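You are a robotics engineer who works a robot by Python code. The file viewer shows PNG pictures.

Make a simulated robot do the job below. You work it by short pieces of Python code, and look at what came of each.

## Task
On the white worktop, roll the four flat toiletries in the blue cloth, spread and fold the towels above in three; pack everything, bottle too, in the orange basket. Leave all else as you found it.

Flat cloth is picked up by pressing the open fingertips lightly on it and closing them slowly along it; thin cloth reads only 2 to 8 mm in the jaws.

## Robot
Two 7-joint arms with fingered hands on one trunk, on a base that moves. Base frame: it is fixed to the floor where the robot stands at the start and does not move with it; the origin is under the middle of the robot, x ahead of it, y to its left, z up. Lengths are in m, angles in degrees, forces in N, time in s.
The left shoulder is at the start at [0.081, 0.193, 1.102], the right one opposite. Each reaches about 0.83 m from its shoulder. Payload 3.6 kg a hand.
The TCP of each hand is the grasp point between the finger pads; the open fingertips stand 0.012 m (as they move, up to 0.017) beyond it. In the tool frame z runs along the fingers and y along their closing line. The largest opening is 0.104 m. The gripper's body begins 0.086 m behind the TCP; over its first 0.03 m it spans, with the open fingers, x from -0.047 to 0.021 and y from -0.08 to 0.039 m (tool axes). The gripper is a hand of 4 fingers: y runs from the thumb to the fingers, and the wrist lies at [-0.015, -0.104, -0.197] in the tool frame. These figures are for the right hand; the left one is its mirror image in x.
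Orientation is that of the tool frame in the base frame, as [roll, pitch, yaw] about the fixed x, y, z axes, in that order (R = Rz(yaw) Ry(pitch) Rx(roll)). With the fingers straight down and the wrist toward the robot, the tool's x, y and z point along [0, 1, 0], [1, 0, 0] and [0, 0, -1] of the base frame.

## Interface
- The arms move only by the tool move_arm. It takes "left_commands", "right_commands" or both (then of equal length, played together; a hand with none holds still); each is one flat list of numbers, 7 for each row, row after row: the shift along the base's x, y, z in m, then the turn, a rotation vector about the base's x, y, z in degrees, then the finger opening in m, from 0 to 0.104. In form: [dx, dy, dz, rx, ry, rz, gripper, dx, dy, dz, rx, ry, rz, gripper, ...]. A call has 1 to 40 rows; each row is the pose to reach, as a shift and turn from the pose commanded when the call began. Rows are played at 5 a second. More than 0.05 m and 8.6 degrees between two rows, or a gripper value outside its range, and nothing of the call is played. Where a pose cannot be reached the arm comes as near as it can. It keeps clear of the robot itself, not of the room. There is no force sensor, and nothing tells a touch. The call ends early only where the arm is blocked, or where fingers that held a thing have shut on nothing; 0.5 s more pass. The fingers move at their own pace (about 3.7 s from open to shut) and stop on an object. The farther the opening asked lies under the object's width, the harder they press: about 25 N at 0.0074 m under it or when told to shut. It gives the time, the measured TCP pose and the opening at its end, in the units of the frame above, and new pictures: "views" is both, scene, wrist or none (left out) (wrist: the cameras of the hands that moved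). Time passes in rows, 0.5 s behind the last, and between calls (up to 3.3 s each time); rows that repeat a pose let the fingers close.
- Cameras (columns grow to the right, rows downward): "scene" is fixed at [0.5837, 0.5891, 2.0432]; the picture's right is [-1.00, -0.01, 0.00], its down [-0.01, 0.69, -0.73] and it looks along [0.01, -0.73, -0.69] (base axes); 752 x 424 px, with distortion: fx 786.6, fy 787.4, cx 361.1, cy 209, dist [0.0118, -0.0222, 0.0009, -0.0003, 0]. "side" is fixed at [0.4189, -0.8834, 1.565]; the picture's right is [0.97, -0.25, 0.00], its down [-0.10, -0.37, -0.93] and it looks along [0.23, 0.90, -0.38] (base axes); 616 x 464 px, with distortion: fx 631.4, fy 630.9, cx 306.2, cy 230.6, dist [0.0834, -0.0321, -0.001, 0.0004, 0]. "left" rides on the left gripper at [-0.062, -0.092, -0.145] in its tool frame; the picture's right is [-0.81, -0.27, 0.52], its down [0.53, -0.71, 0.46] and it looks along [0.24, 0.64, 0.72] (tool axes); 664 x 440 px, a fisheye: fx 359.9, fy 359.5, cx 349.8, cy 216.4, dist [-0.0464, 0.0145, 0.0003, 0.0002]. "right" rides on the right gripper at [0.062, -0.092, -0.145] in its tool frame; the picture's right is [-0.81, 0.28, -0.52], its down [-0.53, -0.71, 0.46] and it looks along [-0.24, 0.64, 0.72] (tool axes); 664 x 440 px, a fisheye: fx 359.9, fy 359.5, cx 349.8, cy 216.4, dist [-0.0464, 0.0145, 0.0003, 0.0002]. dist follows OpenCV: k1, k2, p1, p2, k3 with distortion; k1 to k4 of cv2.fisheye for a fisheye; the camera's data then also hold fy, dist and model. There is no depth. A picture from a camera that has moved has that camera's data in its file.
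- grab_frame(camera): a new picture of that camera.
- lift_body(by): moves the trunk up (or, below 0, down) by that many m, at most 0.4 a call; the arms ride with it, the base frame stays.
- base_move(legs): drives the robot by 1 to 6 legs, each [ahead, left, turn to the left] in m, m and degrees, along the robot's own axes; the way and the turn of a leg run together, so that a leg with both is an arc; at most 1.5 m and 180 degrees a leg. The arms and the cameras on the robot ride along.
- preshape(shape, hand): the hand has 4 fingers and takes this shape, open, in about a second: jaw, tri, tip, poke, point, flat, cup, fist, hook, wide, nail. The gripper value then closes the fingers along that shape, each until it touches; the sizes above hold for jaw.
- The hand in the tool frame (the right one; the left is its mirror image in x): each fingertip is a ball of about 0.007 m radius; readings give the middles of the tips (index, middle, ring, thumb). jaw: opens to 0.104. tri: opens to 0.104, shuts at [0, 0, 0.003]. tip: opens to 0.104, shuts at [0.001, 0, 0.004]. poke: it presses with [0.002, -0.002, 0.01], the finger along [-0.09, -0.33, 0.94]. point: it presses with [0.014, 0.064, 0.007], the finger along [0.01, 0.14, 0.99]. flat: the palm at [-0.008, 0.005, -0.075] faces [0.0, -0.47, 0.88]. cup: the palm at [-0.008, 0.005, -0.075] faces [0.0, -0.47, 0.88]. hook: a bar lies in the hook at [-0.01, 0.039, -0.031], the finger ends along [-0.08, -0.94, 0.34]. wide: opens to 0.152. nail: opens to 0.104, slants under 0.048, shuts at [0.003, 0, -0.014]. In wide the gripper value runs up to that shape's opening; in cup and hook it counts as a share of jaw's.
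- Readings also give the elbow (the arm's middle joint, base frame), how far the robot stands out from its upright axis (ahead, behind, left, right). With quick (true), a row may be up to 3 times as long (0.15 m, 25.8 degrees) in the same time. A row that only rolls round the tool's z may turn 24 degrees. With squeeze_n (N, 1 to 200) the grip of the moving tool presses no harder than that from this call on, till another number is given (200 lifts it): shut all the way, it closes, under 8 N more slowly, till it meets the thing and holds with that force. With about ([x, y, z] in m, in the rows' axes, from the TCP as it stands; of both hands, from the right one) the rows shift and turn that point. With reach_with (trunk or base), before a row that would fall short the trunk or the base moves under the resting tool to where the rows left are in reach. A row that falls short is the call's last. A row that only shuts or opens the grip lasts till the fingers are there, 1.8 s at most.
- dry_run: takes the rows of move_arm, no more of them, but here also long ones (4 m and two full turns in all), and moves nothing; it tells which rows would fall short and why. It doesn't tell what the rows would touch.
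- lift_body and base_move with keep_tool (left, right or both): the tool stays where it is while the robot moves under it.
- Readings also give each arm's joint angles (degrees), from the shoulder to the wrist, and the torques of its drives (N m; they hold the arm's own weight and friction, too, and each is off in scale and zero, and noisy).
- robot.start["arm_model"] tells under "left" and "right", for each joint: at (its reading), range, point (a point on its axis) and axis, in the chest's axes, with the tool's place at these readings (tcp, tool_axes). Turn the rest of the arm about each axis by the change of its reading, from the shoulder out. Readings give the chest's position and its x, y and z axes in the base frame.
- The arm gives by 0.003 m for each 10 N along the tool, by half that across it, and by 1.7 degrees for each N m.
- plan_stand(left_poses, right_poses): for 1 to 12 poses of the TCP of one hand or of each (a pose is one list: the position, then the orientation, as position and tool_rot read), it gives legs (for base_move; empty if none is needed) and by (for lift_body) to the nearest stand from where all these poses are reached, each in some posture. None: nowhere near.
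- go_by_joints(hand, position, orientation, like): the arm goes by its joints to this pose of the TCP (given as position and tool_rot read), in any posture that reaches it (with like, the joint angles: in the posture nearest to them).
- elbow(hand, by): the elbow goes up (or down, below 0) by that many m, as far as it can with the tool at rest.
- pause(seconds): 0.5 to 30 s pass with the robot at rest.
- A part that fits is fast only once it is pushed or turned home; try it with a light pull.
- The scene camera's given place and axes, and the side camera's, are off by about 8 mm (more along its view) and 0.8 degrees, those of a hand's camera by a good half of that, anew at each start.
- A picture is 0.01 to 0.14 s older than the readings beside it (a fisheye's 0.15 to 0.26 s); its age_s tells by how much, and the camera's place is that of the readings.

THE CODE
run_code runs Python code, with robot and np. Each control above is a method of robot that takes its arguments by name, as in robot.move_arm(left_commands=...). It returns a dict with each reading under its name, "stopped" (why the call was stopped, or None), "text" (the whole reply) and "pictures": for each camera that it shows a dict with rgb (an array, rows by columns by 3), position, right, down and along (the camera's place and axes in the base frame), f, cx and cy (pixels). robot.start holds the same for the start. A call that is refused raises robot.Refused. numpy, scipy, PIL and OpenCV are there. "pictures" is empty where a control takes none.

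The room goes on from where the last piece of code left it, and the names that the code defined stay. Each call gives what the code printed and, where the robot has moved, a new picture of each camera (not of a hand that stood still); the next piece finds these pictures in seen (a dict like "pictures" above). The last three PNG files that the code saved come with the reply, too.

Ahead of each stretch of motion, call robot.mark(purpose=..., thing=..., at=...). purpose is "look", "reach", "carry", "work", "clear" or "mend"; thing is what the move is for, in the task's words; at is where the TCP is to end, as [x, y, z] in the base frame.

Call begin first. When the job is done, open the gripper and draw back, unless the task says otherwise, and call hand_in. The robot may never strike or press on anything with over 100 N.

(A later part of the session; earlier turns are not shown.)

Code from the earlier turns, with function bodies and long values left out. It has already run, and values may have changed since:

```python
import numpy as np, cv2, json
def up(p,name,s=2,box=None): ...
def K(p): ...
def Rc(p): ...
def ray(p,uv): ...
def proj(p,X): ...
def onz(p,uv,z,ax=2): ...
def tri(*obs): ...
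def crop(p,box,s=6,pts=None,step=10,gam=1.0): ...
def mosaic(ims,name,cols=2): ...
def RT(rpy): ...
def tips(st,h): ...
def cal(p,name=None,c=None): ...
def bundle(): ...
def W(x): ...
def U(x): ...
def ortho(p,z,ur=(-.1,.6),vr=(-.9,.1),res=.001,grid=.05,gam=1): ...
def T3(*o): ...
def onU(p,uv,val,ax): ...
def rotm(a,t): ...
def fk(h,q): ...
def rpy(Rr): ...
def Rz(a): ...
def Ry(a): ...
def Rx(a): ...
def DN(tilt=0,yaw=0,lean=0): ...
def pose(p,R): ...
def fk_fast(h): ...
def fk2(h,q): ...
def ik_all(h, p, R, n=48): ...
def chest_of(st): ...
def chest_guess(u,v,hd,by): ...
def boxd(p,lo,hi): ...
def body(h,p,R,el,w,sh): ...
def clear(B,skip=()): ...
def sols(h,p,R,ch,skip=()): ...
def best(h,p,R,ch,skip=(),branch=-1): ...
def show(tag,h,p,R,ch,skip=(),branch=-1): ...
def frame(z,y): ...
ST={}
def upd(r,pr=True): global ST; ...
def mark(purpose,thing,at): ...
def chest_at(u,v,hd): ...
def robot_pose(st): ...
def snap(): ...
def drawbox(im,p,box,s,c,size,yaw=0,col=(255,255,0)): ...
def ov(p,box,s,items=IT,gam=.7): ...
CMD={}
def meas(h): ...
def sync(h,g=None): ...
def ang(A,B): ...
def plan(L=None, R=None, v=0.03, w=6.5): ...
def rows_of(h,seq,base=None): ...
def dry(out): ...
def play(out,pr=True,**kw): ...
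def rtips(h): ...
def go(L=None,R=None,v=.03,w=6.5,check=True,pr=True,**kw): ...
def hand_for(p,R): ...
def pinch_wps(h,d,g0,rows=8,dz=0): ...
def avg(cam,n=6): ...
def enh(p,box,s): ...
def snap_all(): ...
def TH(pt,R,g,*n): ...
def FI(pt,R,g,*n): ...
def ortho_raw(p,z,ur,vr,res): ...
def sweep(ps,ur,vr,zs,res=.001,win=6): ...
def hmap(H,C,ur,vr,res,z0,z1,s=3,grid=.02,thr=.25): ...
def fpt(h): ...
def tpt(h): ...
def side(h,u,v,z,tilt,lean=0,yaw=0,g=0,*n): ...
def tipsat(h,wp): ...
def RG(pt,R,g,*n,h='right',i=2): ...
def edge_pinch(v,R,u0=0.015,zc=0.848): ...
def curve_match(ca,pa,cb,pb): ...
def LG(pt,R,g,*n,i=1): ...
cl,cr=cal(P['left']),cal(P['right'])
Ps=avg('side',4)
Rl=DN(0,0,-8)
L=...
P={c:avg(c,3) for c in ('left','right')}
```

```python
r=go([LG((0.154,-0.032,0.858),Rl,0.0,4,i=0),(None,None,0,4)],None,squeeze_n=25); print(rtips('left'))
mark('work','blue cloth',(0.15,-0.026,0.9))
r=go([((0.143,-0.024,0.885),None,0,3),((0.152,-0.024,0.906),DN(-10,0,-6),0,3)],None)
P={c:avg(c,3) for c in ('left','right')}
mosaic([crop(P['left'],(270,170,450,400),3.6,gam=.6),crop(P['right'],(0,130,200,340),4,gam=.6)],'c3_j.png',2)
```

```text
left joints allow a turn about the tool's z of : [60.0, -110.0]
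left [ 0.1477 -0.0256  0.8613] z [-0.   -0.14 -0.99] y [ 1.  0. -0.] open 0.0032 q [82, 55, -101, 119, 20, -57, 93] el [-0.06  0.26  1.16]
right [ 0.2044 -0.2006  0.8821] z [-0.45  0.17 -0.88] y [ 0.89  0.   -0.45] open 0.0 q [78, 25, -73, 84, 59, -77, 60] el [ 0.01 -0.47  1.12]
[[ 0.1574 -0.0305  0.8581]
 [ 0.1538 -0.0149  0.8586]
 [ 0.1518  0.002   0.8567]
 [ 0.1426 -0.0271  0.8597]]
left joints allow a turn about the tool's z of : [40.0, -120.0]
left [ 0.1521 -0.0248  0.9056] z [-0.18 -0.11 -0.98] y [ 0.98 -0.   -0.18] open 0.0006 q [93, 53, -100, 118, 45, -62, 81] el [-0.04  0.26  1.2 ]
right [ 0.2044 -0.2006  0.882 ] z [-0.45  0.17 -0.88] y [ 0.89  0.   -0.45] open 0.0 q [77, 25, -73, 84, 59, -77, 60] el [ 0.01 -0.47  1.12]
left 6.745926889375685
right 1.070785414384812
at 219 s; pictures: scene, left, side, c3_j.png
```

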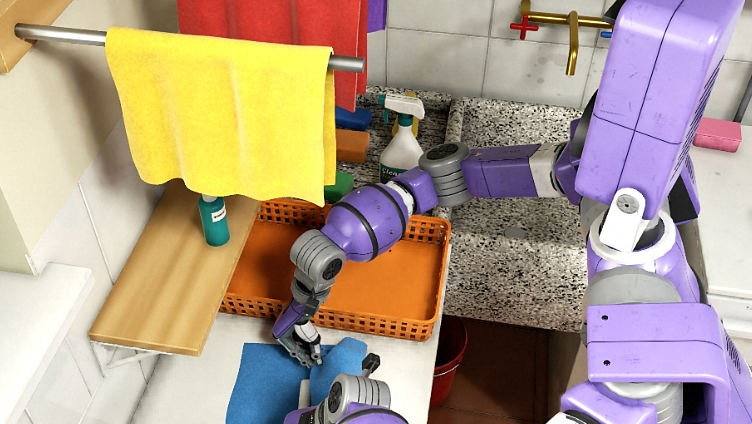

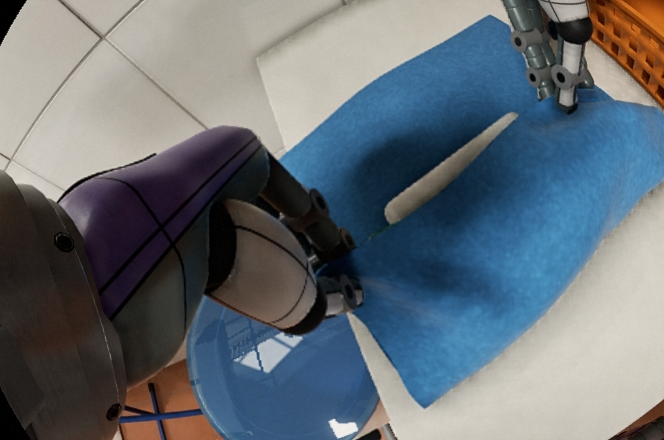

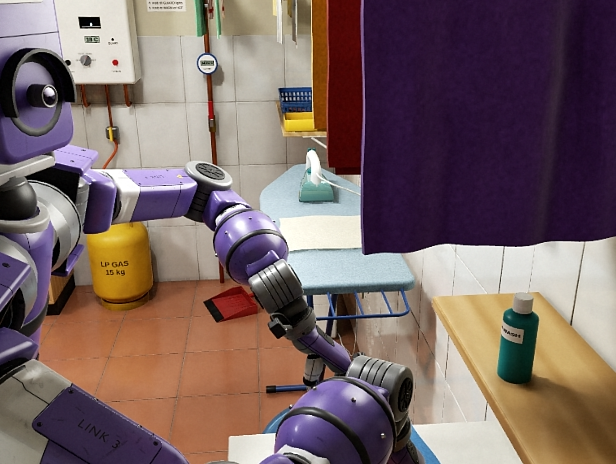

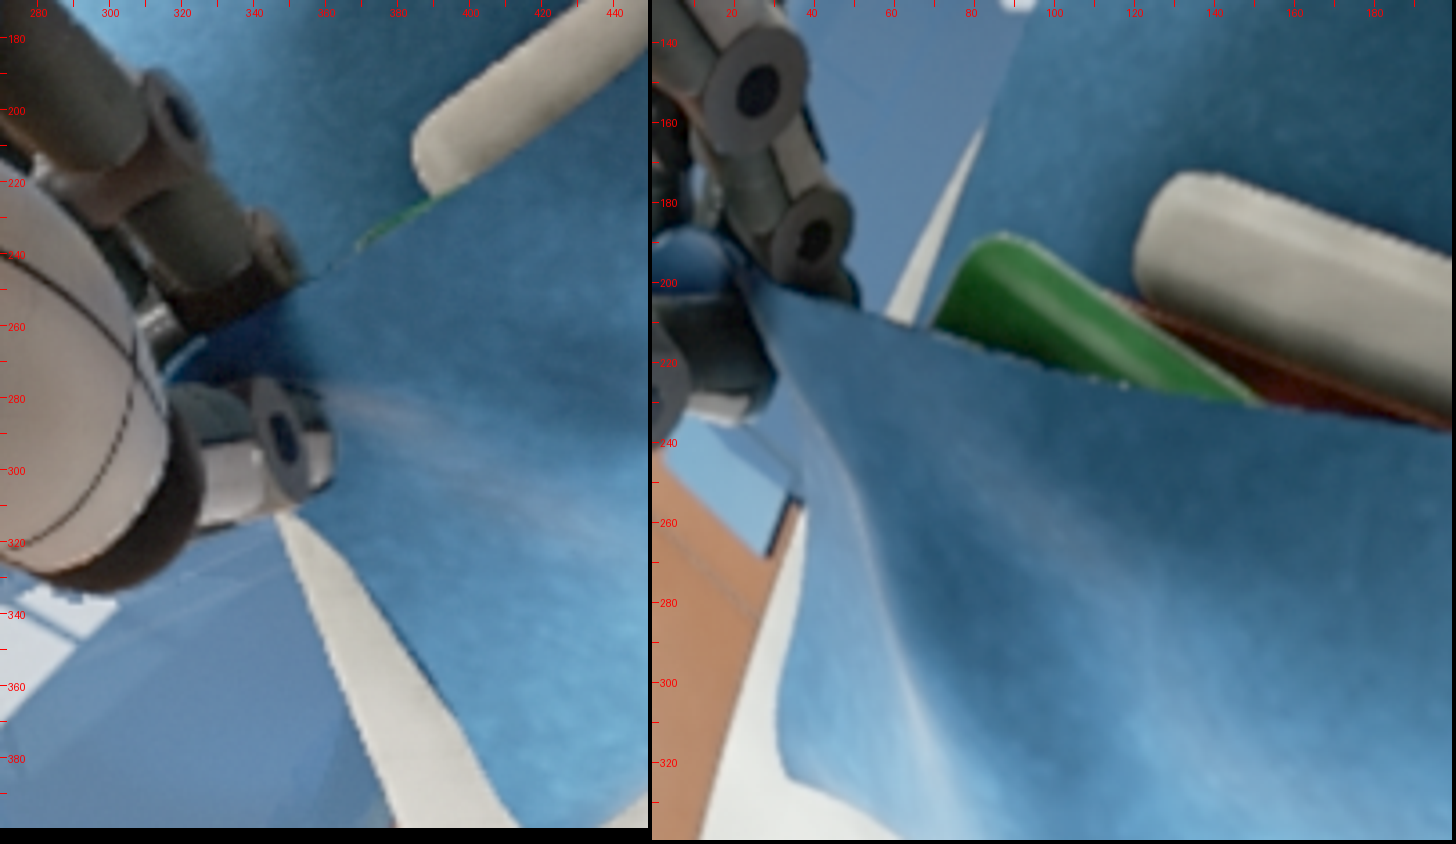

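```python
mark('work','blue cloth',(0.2,-0.026,0.876))
r=go([((0.18,-0.025,0.899),DN(-22,0,-6),0,3),((0.2,-0.026,0.877),DN(-27,0,-6),0,4)],[None,((0.211,-0.2,0.876),None,0)])
P={c:avg(c,3) for c in ('left','right')}
mosaic([ortho(cal(P[c]),0.87,(0.06,.36),(-.3,.04),.0005,gam=.7) for c in ('left','right')],'c3_k.png',2)
```

```text
left joints allow a turn about the tool's z of : [90.0, -100.0]
right joints allow a turn about the tool's z of : [80.0, -90.0]
left [ 0.2001 -0.0264  0.8775] z [-0.45 -0.11 -0.89] y [ 0.89 -0.   -0.45] open 0.0 q [95, 41, -100, 89, 74, -61, 57] el [0.   0.21 1.19]
right [ 0.2117 -0.2003  0.8759] z [-0.45  0.17 -0.88] y [ 0.89  0.   -0.45] open 0.0 q [78, 24, -73, 81, 59, -76, 58] el [ 0.01 -0.46  1.11]
left 4.08921139101862
right 0.7693923420956553
at 221 s; pictures: scene, right, left, side, c3_k.png
```

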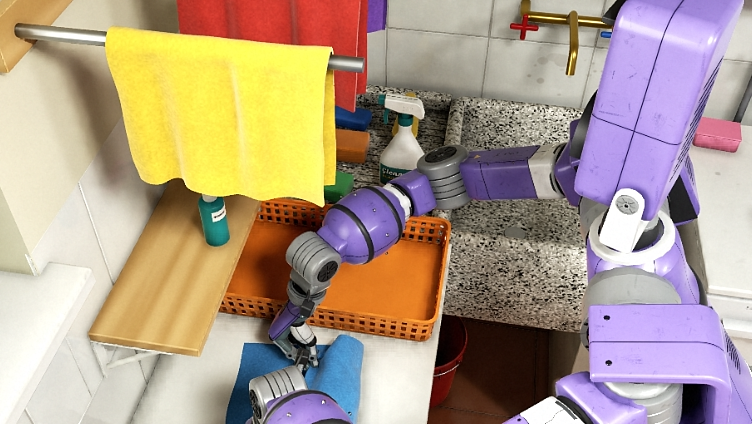

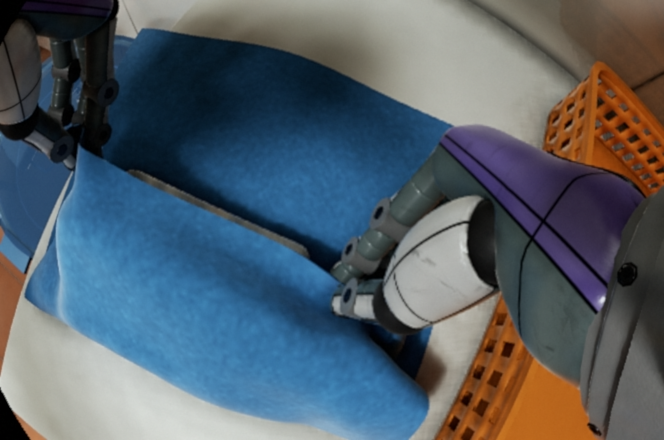

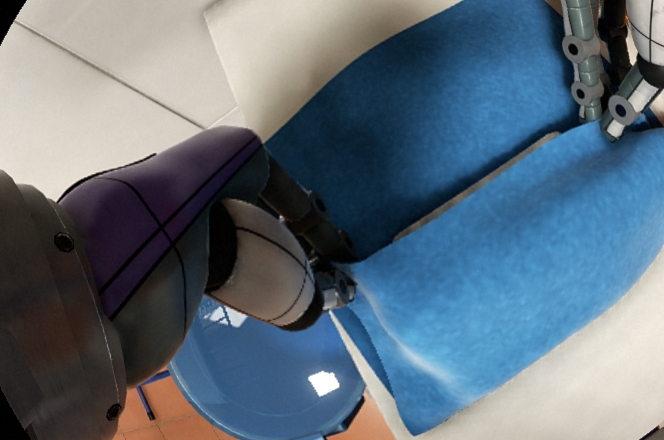

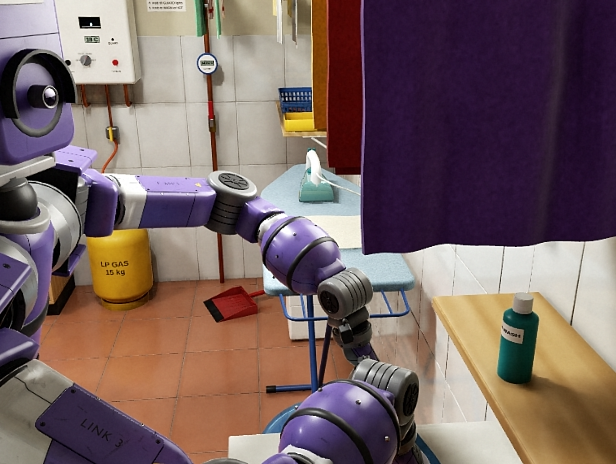

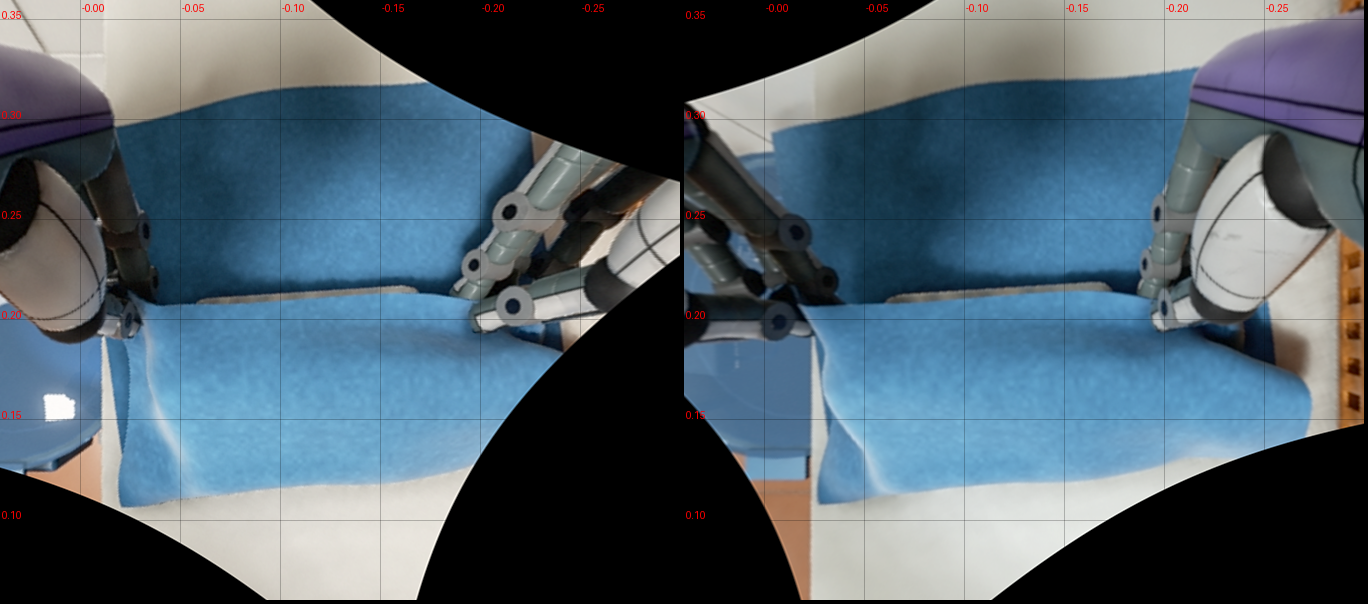

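```python
mark('work','blue cloth',(0.208,-0.026,0.868))
r=go([((0.208,-0.026,0.868),None,0,3)],[((0.217,-0.2,0.867),None,0,3)],pr=False)
tl,tr=tpt('left'),tpt('right'); RL,RR=CMD['left'][1],CMD['right'][1]
mark('reach','blue cloth',(0.29,-0.035,0.885))
L=[TH(tl+[.001,0,.001],DN(-20,0,-6),0.022,5),TH(tl+[.014,0,.012],DN(-14,0,-6),0.034,3),side('left',0.265,-0.03,0.895,-6,4,2,0.042,2),side('left',0.291,-0.035,0.882,1.5,2,3,0.045,3)]
R=[TH(tr+[.001,0,.001],DN(-20,0,10),0.022,5),TH(tr+[.014,0,.012],DN(-14,0,9),0.034,3),side('right',0.28,-0.2,0.895,-6,6,2,0.042,2),side('right',0.312,-0.207,0.882,1.5,2,5,0.045,3)]
r=go(L,R)
P={c:avg(c,3) for c in ('scene','left','right')}
mosaic([ortho(cal(P[c]),0.842,(0.14,.4),(-.3,.04),.0005,gam=.7) for c in ('left','right')],'c3_l.png',2)
```

```text
left joints allow a turn about the tool's z of : [80.0, -90.0]
right joints allow a turn about the tool's z of : [70.0, -80.0]
left joints allow a turn about the tool's z of : [30.0, -110.0]
right joints allow a turn about the tool's z of : [80.0, -80.0]
left [ 0.2918 -0.0351  0.8819] z [ 0.02 -0.04 -1.  ] y [ 1.   -0.05  0.02] open 0.0444 q [92, 38, -100, 90, 38, -50, 73] el [0.01 0.2  1.18]
right [ 0.3127 -0.2067  0.8822] z [ 0.02  0.04 -1.  ] y [1.   0.09 0.02] open 0.0441 q [79, 22, -78, 78, 32, -59, 59] el [ 0.02 -0.45  1.12]
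scene 1.2815186755653687
left 2.4776948703906534
right 9.076134081781673
at 225 s; pictures: scene, right, left, side, c3_l.png
```

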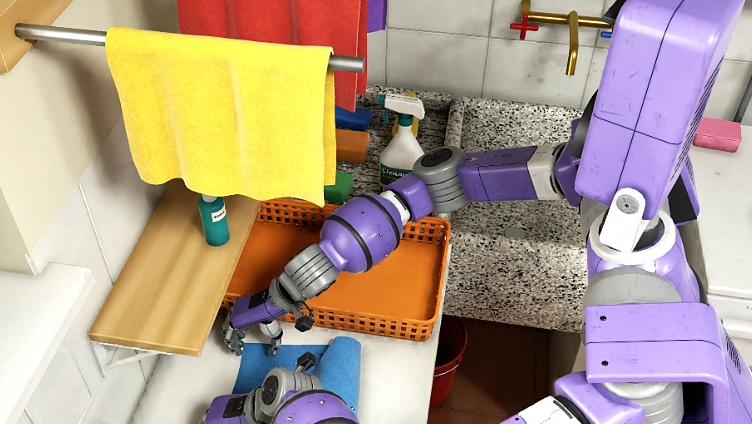

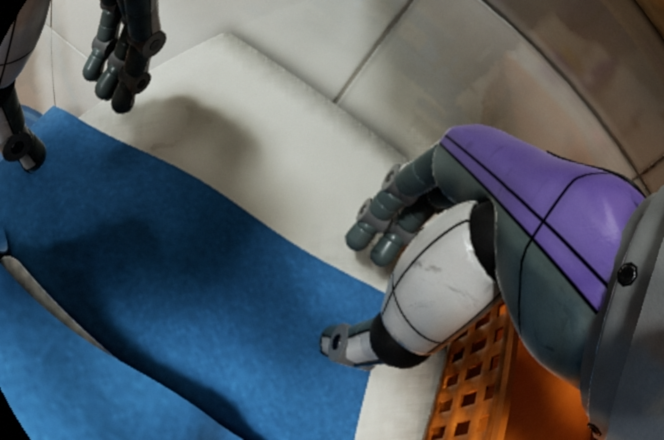

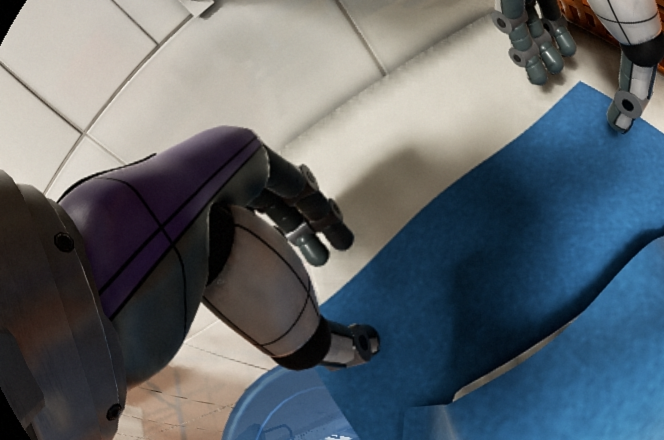

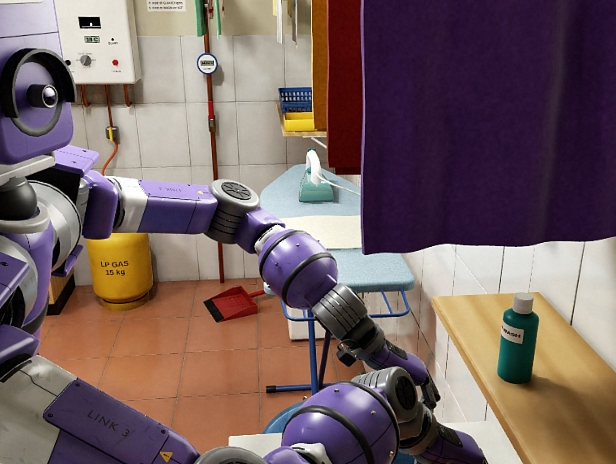

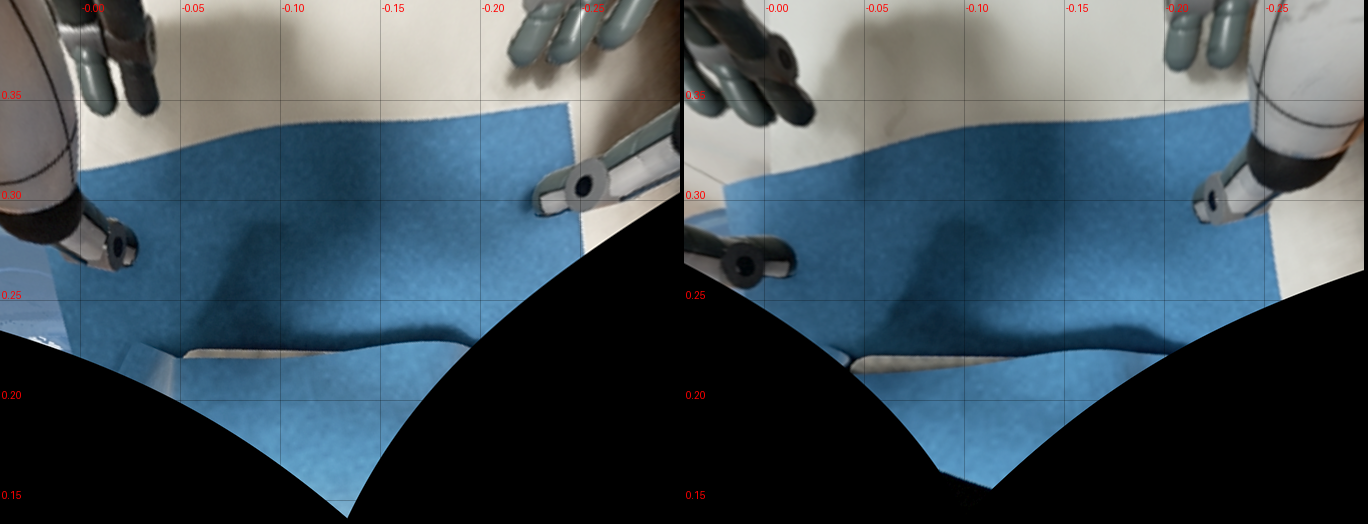

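```python
mark('reach','blue cloth',(0.287,-0.033,0.852))
r=go([((0.2875,-0.033,0.852),DN(1.5,5,0),0.045,3)],[((0.309,-0.199,0.852),DN(1.5,5,0),0.045,3)],pr=False)
d=Rz(5)@np.array([-1.,0,0])
r=go(pinch_wps('left',d,0.045),pinch_wps('right',d,0.045),squeeze_n=20)
mark('work','blue cloth',(0.23,-0.04,0.895))
r=go([((0.258,-0.036,0.875),DN(4,0,-3),0,3),((0.235,-0.038,0.897),DN(8,-3,-4),0,3)],[((0.276,-0.202,0.88),DN(4,5,3),0,3),((0.245,-0.204,0.912),DN(8,5,4),0,3)])
```

```text
left joints allow a turn about the tool's z of : [40.0, -40.0]
right joints allow a turn about the tool's z of : [70.0, -40.0]
left joints allow a turn about the tool's z of : [40.0, -40.0]
right joints allow a turn about the tool's z of : [80.0, -40.0]
left [ 0.2675 -0.0353  0.8526] z [ 0.03  0.   -1.  ] y [1.   0.09 0.03] open 0.0 q [88, 37, -100, 92, 30, -59, 85] el [0.   0.19 1.16]
right [ 0.2893 -0.2008  0.853 ] z [ 0.02  0.01 -1.  ] y [1.   0.09 0.02] open 0.0 q [76, 22, -81, 80, 27, -61, 64] el [ 0.01 -0.45  1.1 ]
STOPPED: stopped in row 1 (left hand): the held thing left the tool; the commanded pose is now the measured one
left joints allow a turn about the tool's z of : [40.0, -50.0]
right joints allow a turn about the tool's z of : [80.0, -40.0]
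stopped in row 1 (left hand) : the held thing left the tool; the commanded pose is now the measured one
left [ 0.2663 -0.0345  0.8557] z [ 0.04 -0.01 -1.  ] y [1.   0.07 0.04] open 0.0 q [88, 38, -100, 94, 29, -57, 85] el [0.   0.19 1.16]
right [ 0.2871 -0.2012  0.8564] z [ 0.03  0.01 -1.  ] y [1.   0.08 0.03] open 0.0 q [76, 23, -80, 82, 26, -61, 65] el [ 0.01 -0.46  1.1 ]
  off left [ 0.0313  0.0035 -0.0413] 9.8
  off right [ 0.0421  0.0028 -0.0556] 6.9
time: 231.0
left_position: [0.7708, -0.0758, 0.8557]
left_tool_rot: [177.9, 0.6, 84.0]
left_opening: 0.0
left_shape: jaw
left_fingertips: [[-0.0074, 0.0026, 0.0036], [0.012, 0.0005, 0.0039], [0.0274, -0.0005, 0.0011], [0.0019, 0.0015, 0.002]]
left_joint angles: [87.5, 38.0, -100.2, 93.6, 28.8, -57.4, 84.9]
left_joint torques: [16.9, 2.26, 6.61, 1.16, -0.26, 0.35, 0.03]
left_elbow: [0.549, 0.194, 1.162]
right_position: [0.763, -0.2436, 0.8564]
right_tool_rot: [178.1, -0.7, 85.1]
right_opening: 0.0
right_shape: jaw
right_fingertips: [[0.0076, 0.0011, 0.0033], [-0.0122, -0.0017, 0.0038], [-0.0271, -0.0003, 0.0001], [-0.0024, -0.0017, 0.0022]]
right_joint angles: [75.7, 22.7, -80.4, 81.6, 26.4, -60.9, 64.7]
right_joint torques: [14.21, 1.37, 6.21, 3.03, -0.59, 0.22, -0.05]
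right_elbow: [0.443, -0.446, 1.103]
left joints allow a turn about the tool's z of: [40.0, -50.0]
right joints allow a turn about the tool's z of: [80.0, -40.0]
trunk travel left (down, up): [-0.484, 0.052]
robot x, y, heading: [0.2058, -0.1139, -10.0]
stands out: [0.62, 0.26, 0.43, 0.36]
chest position: [0.2245, -0.1154, 1.2657]
chest axes: [[0.9349, -0.169, -0.3122], [0.1779, 0.9841, 0.0], [0.3072, -0.0555, 0.95]]
stopped in row 1 (left hand): the held thing left the tool; the commanded pose is now the measured one
Traceback (most recent call last):
  File "code109", line 6, in <module>
    r=go([((0.258,-0.036,0.875),DN(4,0,-3),0,3),((0.235,-0.038,0.897),DN(8,-3,-4),0,3)],[((0.276,-0.202,0.88),DN(4,5,3),0,3),((0.245,-0.204,0.912),DN(8,5,4),0,3)])
  File "code18", line 7, in go
    return play(out,pr,**kw)
  File "code17", line 54, in play
    if r.get('stopped') or bad: print(r['text']); raise Exception('stopped')
                                                  ^^^^^^^^^^^^^^^^^^^^^^^^^^
Exception: stopped
at 231 s; pictures: scene, right, left, side
```

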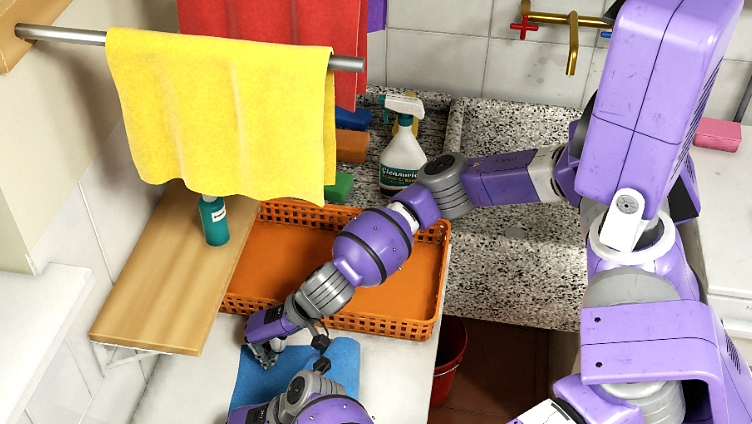

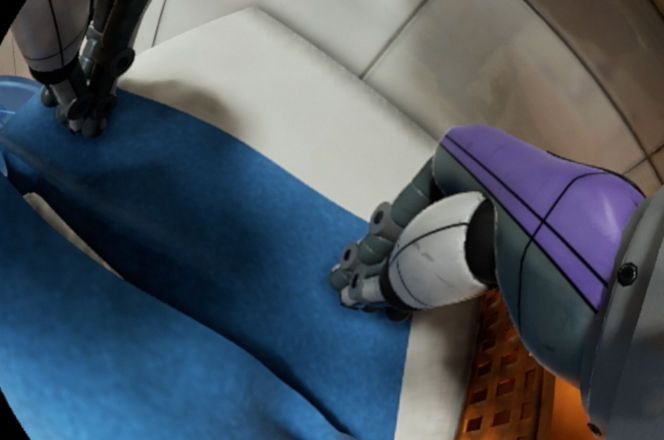

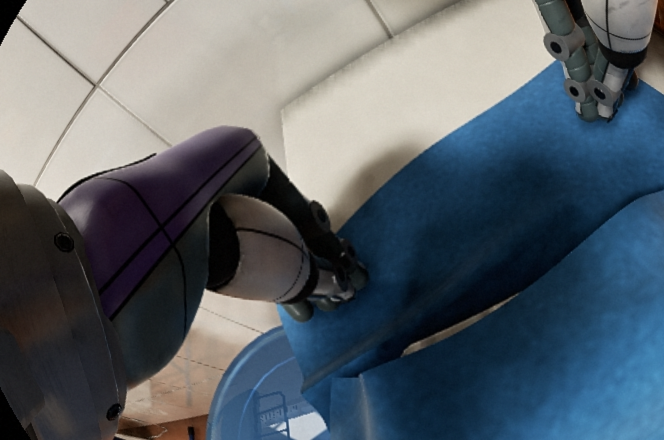

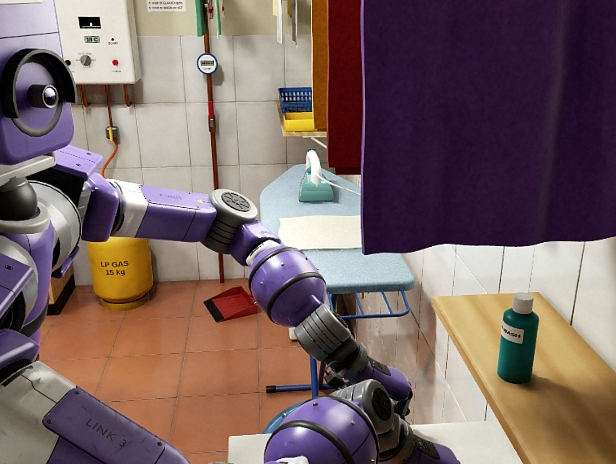

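```python
sync('left',0); sync('right',0)
P={c:avg(c,3) for c in ('scene','left','right')}
mosaic([ortho(cal(P[c]),0.842,(0.14,.4),(-.3,.04),.0005,gam=.6) for c in ('left','right')],'c3_m.png',2)
mosaic([crop(P['left'],(260,170,480,420),4,gam=.55),crop(P['right'],(0,50,200,290),4,gam=.55)],'c3_n.png',2)
print(rtips('left'),rtips('right'))
```

```text
scene 1.3026510019403186
left 5.310332238043081
right 13.704932228915663
[[ 0.2695 -0.0417  0.8523]
 [ 0.2661 -0.0225  0.8517]
 [ 0.264  -0.0072  0.8543]
 [ 0.2677 -0.0325  0.8537]] [[ 0.2877 -0.1934  0.8532]
 [ 0.2866 -0.2134  0.8524]
 [ 0.2891 -0.2282  0.856 ]
 [ 0.2857 -0.2037  0.8541]]
at 237 s; pictures: c3_m.png, c3_n.png
```

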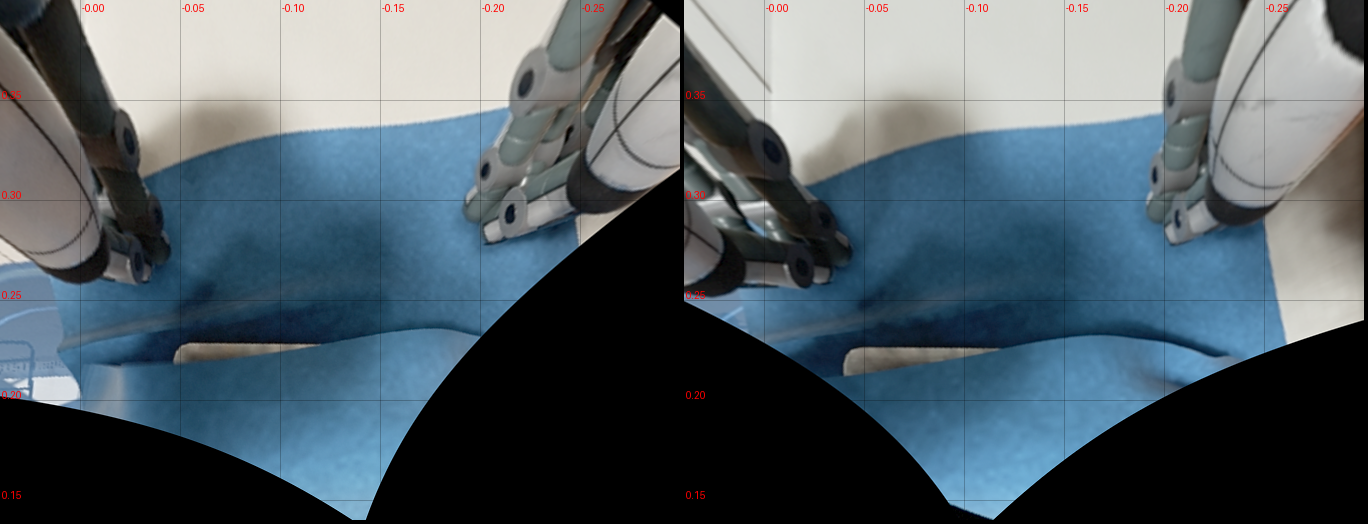

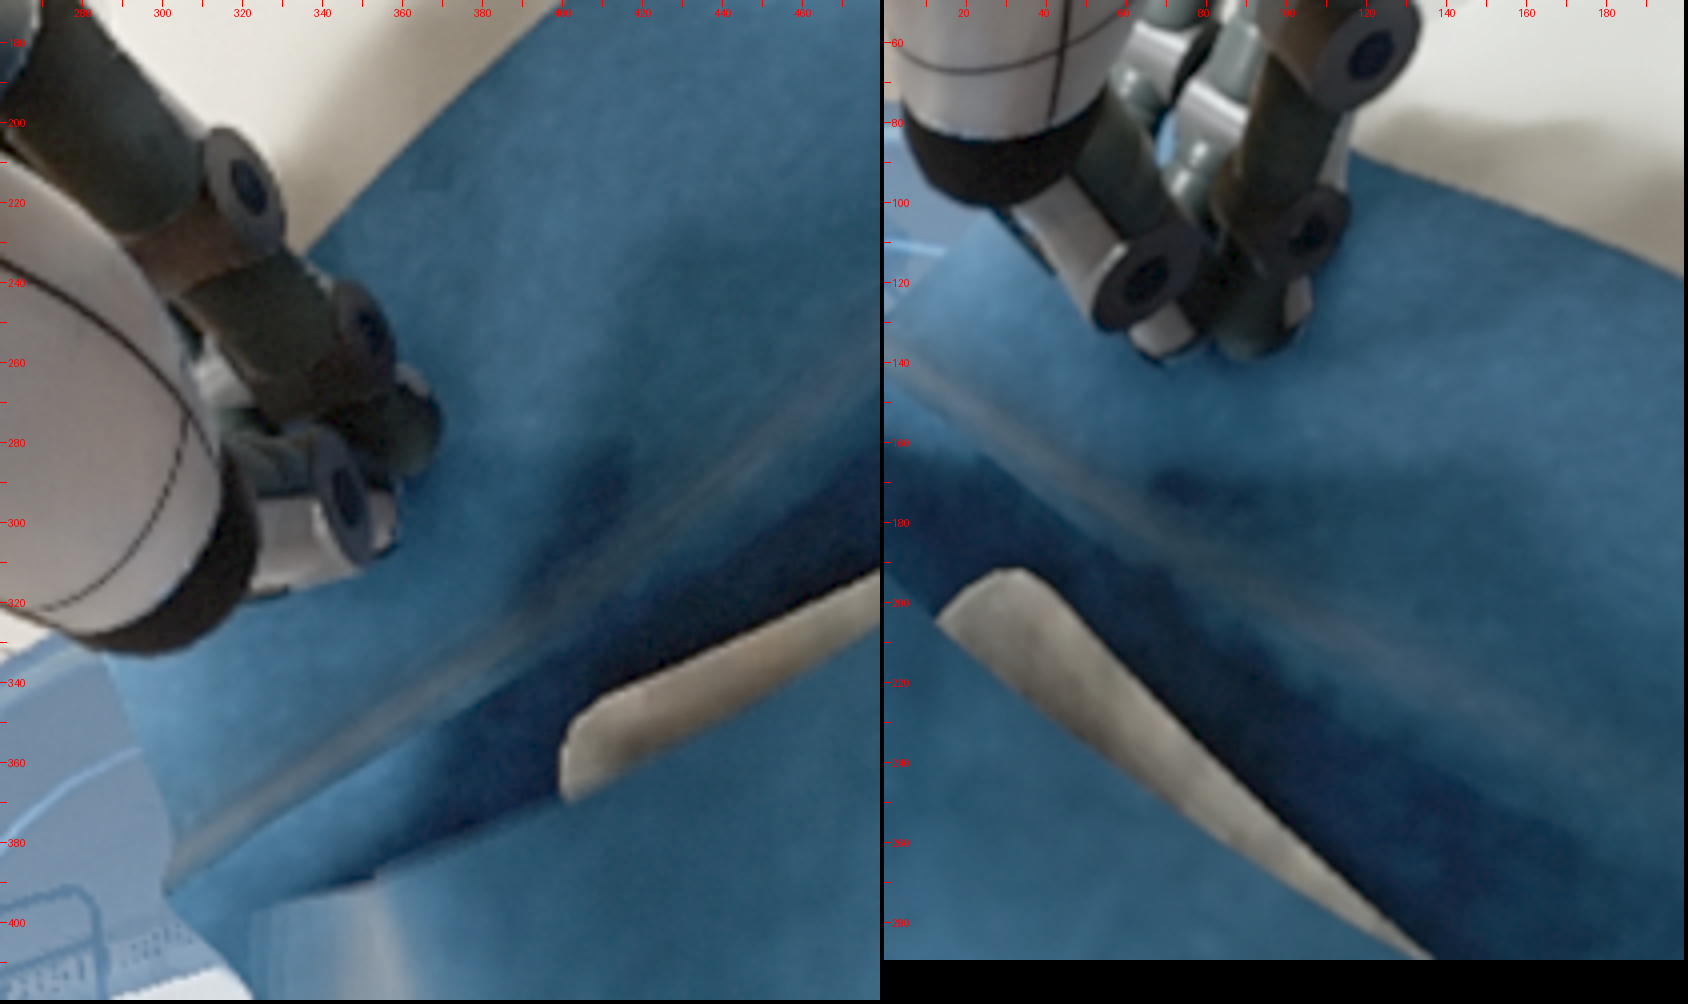

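```python
def held(h):
    t=np.array(ST[h+'_fingertips']); return round(float(t[:2,1].mean()-t[3,1]),4)
mark('mend','blue cloth',(0.279,-0.039,0.85))
RL,RR=DN(0.5,8,0),DN(0.5,5,0)
r=go([((0.272,-0.037,0.864),RL,0.02,4),((0.279,-0.038,0.862),RL,0.045,5),((0.279,-0.038,0.8495),None,0.045,2)],
     [((0.297,-0.202,0.864),RR,0.02,4),((0.309,-0.203,0.862),RR,0.045,5),((0.309,-0.203,0.8495),None,0.045,2)],squeeze_n=18)
print(rtips('left'),rtips('right'))
def half(h,d): 
    p=CMD[h][0]; return [(p+d*0.008,None,0.024,7)]
r=go(half('left',-RL[:,1]),half('right',-RR[:,1])); print(rtips('left'),rtips('right'))
```

```text
left joints allow a turn about the tool's z of : [40.0, -40.0]
right joints allow a turn about the tool's z of : [70.0, -80.0]
left [ 0.2797 -0.0379  0.8521] z [ 0.01  0.   -1.  ] y [0.99 0.14 0.01] open 0.0444 q [87, 34, -99, 88, 32, -60, 85] el [0.01 0.18 1.16]
right [ 0.3092 -0.2027  0.8517] z [ 0.01  0.   -1.  ] y [1.   0.09 0.01] open 0.0441 q [77, 19, -80, 73, 30, -58, 60] el [ 0.02 -0.44  1.11]
[[ 0.3094 -0.0409  0.8478]
 [ 0.3076 -0.0228  0.8491]
 [ 0.3053 -0.0052  0.8517]
 [ 0.2501 -0.0418  0.8491]] [[ 0.3374 -0.1943  0.8484]
 [ 0.3383 -0.2108  0.8476]
 [ 0.3421 -0.2288  0.8524]
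 [ 0.28   -0.2053  0.8481]]
left joints allow a turn about the tool's z of : [40.0, -40.0]
right joints allow a turn about the tool's z of : [70.0, -80.0]
left [ 0.2723 -0.0393  0.8518] z [ 0.02  0.   -1.  ] y [0.99 0.14 0.02] open 0.0197 q [87, 35, -99, 90, 31, -61, 86] el [0.01 0.18 1.16]
right [ 0.3012 -0.2032  0.851 ] z [ 0.01 -0.   -1.  ] y [1.   0.09 0.01] open 0.0206 q [76, 20, -80, 76, 29, -59, 61] el [ 0.01 -0.44  1.1 ]
[[ 0.2884 -0.0435  0.8477]
 [ 0.2892 -0.0259  0.8483]
 [ 0.2818 -0.0098  0.8516]
 [ 0.2583 -0.041   0.8496]] [[ 0.3157 -0.1958  0.8482]
 [ 0.3202 -0.2123  0.8484]
 [ 0.3178 -0.228   0.8512]
 [ 0.2904 -0.2047  0.8489]]
at 243 s; pictures: scene, right, left, side
```

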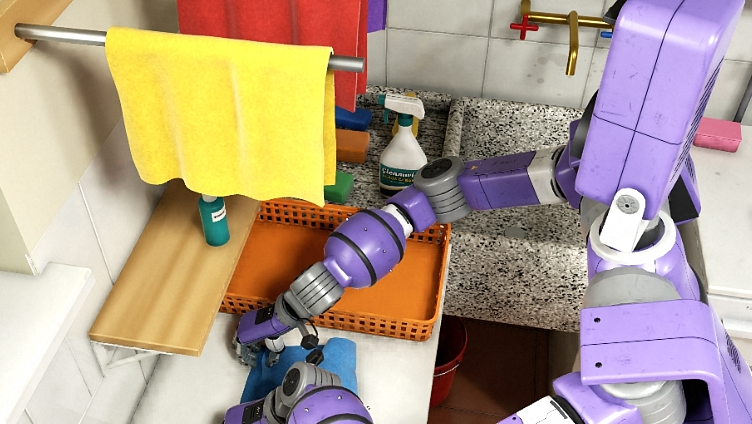

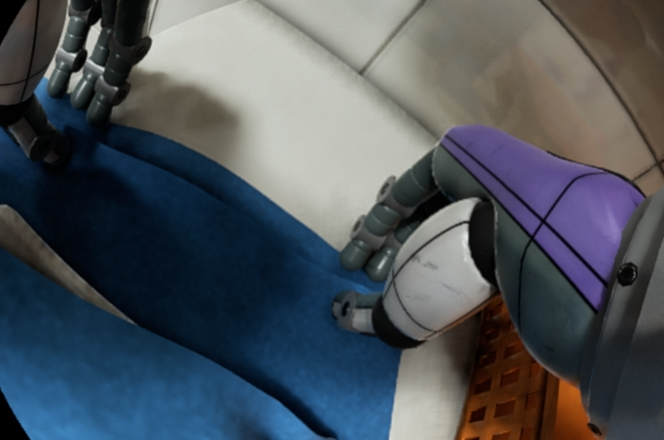

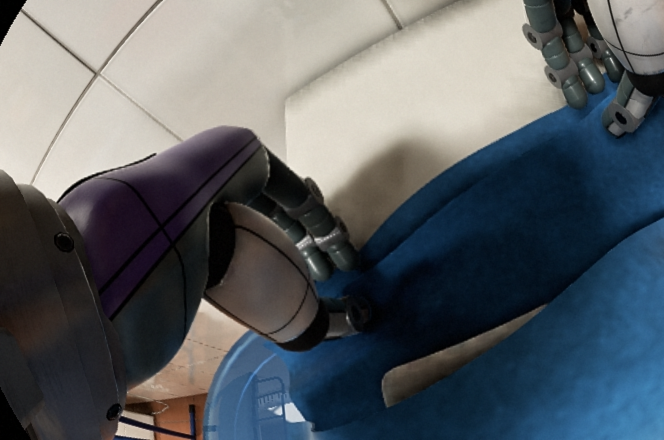

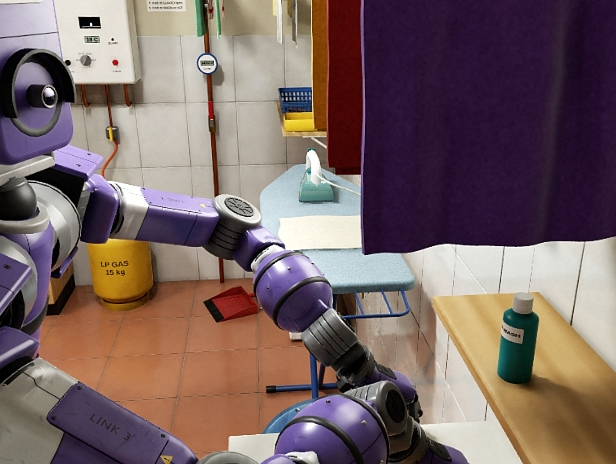

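```python
def rest(h,d): 
    p=CMD[h][0]; return [(p+d*0.004+[0,0,.001],None,0.008,4),(p+d*0.005+[0,0,.002],None,0,2),(None,None,0,3)]
r=go(rest('left',-RL[:,1]),rest('right',-RR[:,1])); print(held('left'),held('right'))
assert min(held('left'),held('right'))>0.008
mark('work','blue cloth',(0.23,-0.04,0.895))
r=go([((0.256,-0.04,0.875),DN(4,2,-3),0,3),((0.232,-0.042,0.897),DN(8,-3,-5),0,3)],[((0.28,-0.205,0.88),DN(4,5,3),0,3),((0.245,-0.208,0.912),DN(8,5,4),0,3)]); print(held('left'),held('right'))
```

```text
left joints allow a turn about the tool's z of : [40.0, -40.0]
right joints allow a turn about the tool's z of : [70.0, -80.0]
left [ 0.2669 -0.0396  0.8534] z [ 0.01  0.   -1.  ] y [0.99 0.14 0.01] open 0.0 q [87, 36, -98, 92, 30, -62, 86] el [0.01 0.18 1.16]
right [ 0.2964 -0.2046  0.8527] z [ 0.01  0.   -1.  ] y [1.   0.09 0.01] open 0.0 q [76, 21, -80, 77, 29, -60, 61] el [ 0.01 -0.45  1.1 ]
0.0077 0.0083
Traceback (most recent call last):
  File "code112", line 4, in <module>
    assert min(held('left'),held('right'))>0.008
           ^^^^^^^^^^^^^^^^^^^^^^^^^^^^^^^^^^^^^
AssertionError
at 247 s; pictures: scene, right, left, side
```

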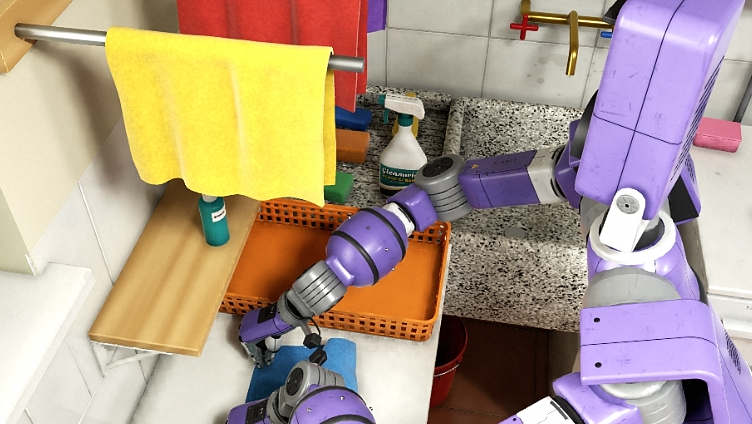

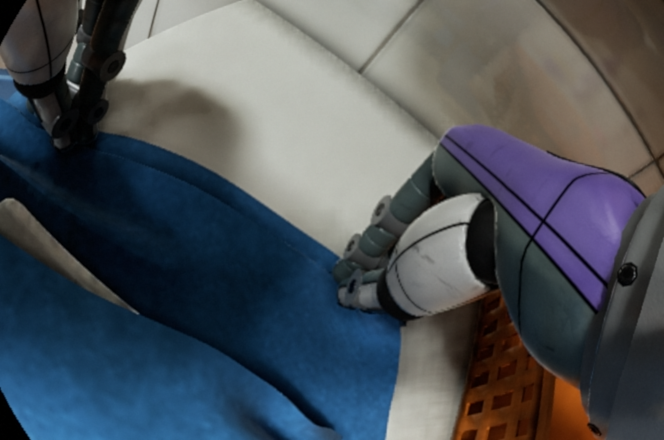

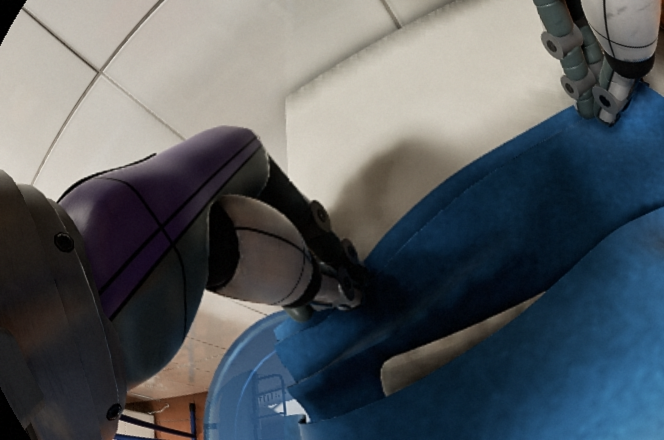

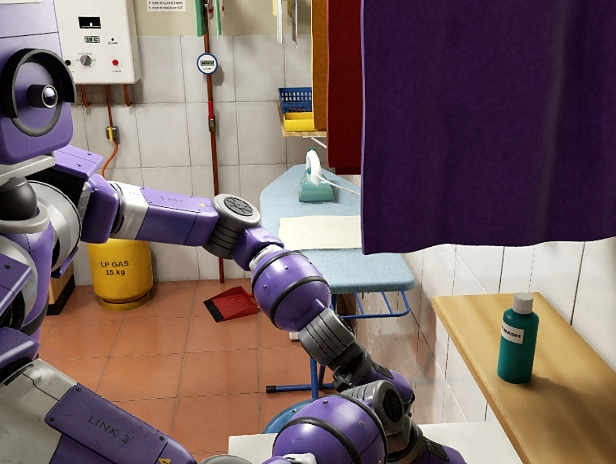

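```python
print(ST['left_fingertips'],ST['right_fingertips'])
P={c:avg(c,4) for c in ('left','right')}
mosaic([crop(P['left'],(260,190,460,420),3.6,gam=.45),crop(P['right'],(0,60,220,260),4,gam=.45),crop(P['left'],(480,40,664,200),4.5,gam=.45),crop(P['right'],(250,190,440,360),4.5,gam=.45)],'c3_o.png',2)
```

```text
[[-0.007, 0.0065, 0.0053], [0.0107, 0.0021, 0.0055], [0.0276, -0.0001, -0.0002], [-0.0005, -0.0034, 0.0032]] [[0.0057, 0.0065, 0.0056], [-0.0106, 0.0048, 0.0041], [-0.0283, 0.0007, 0.0012], [0.0011, -0.0026, 0.0024]]
left 3.009727546549836
right 2.284150237312888
at 252 s; pictures: c3_o.png
```

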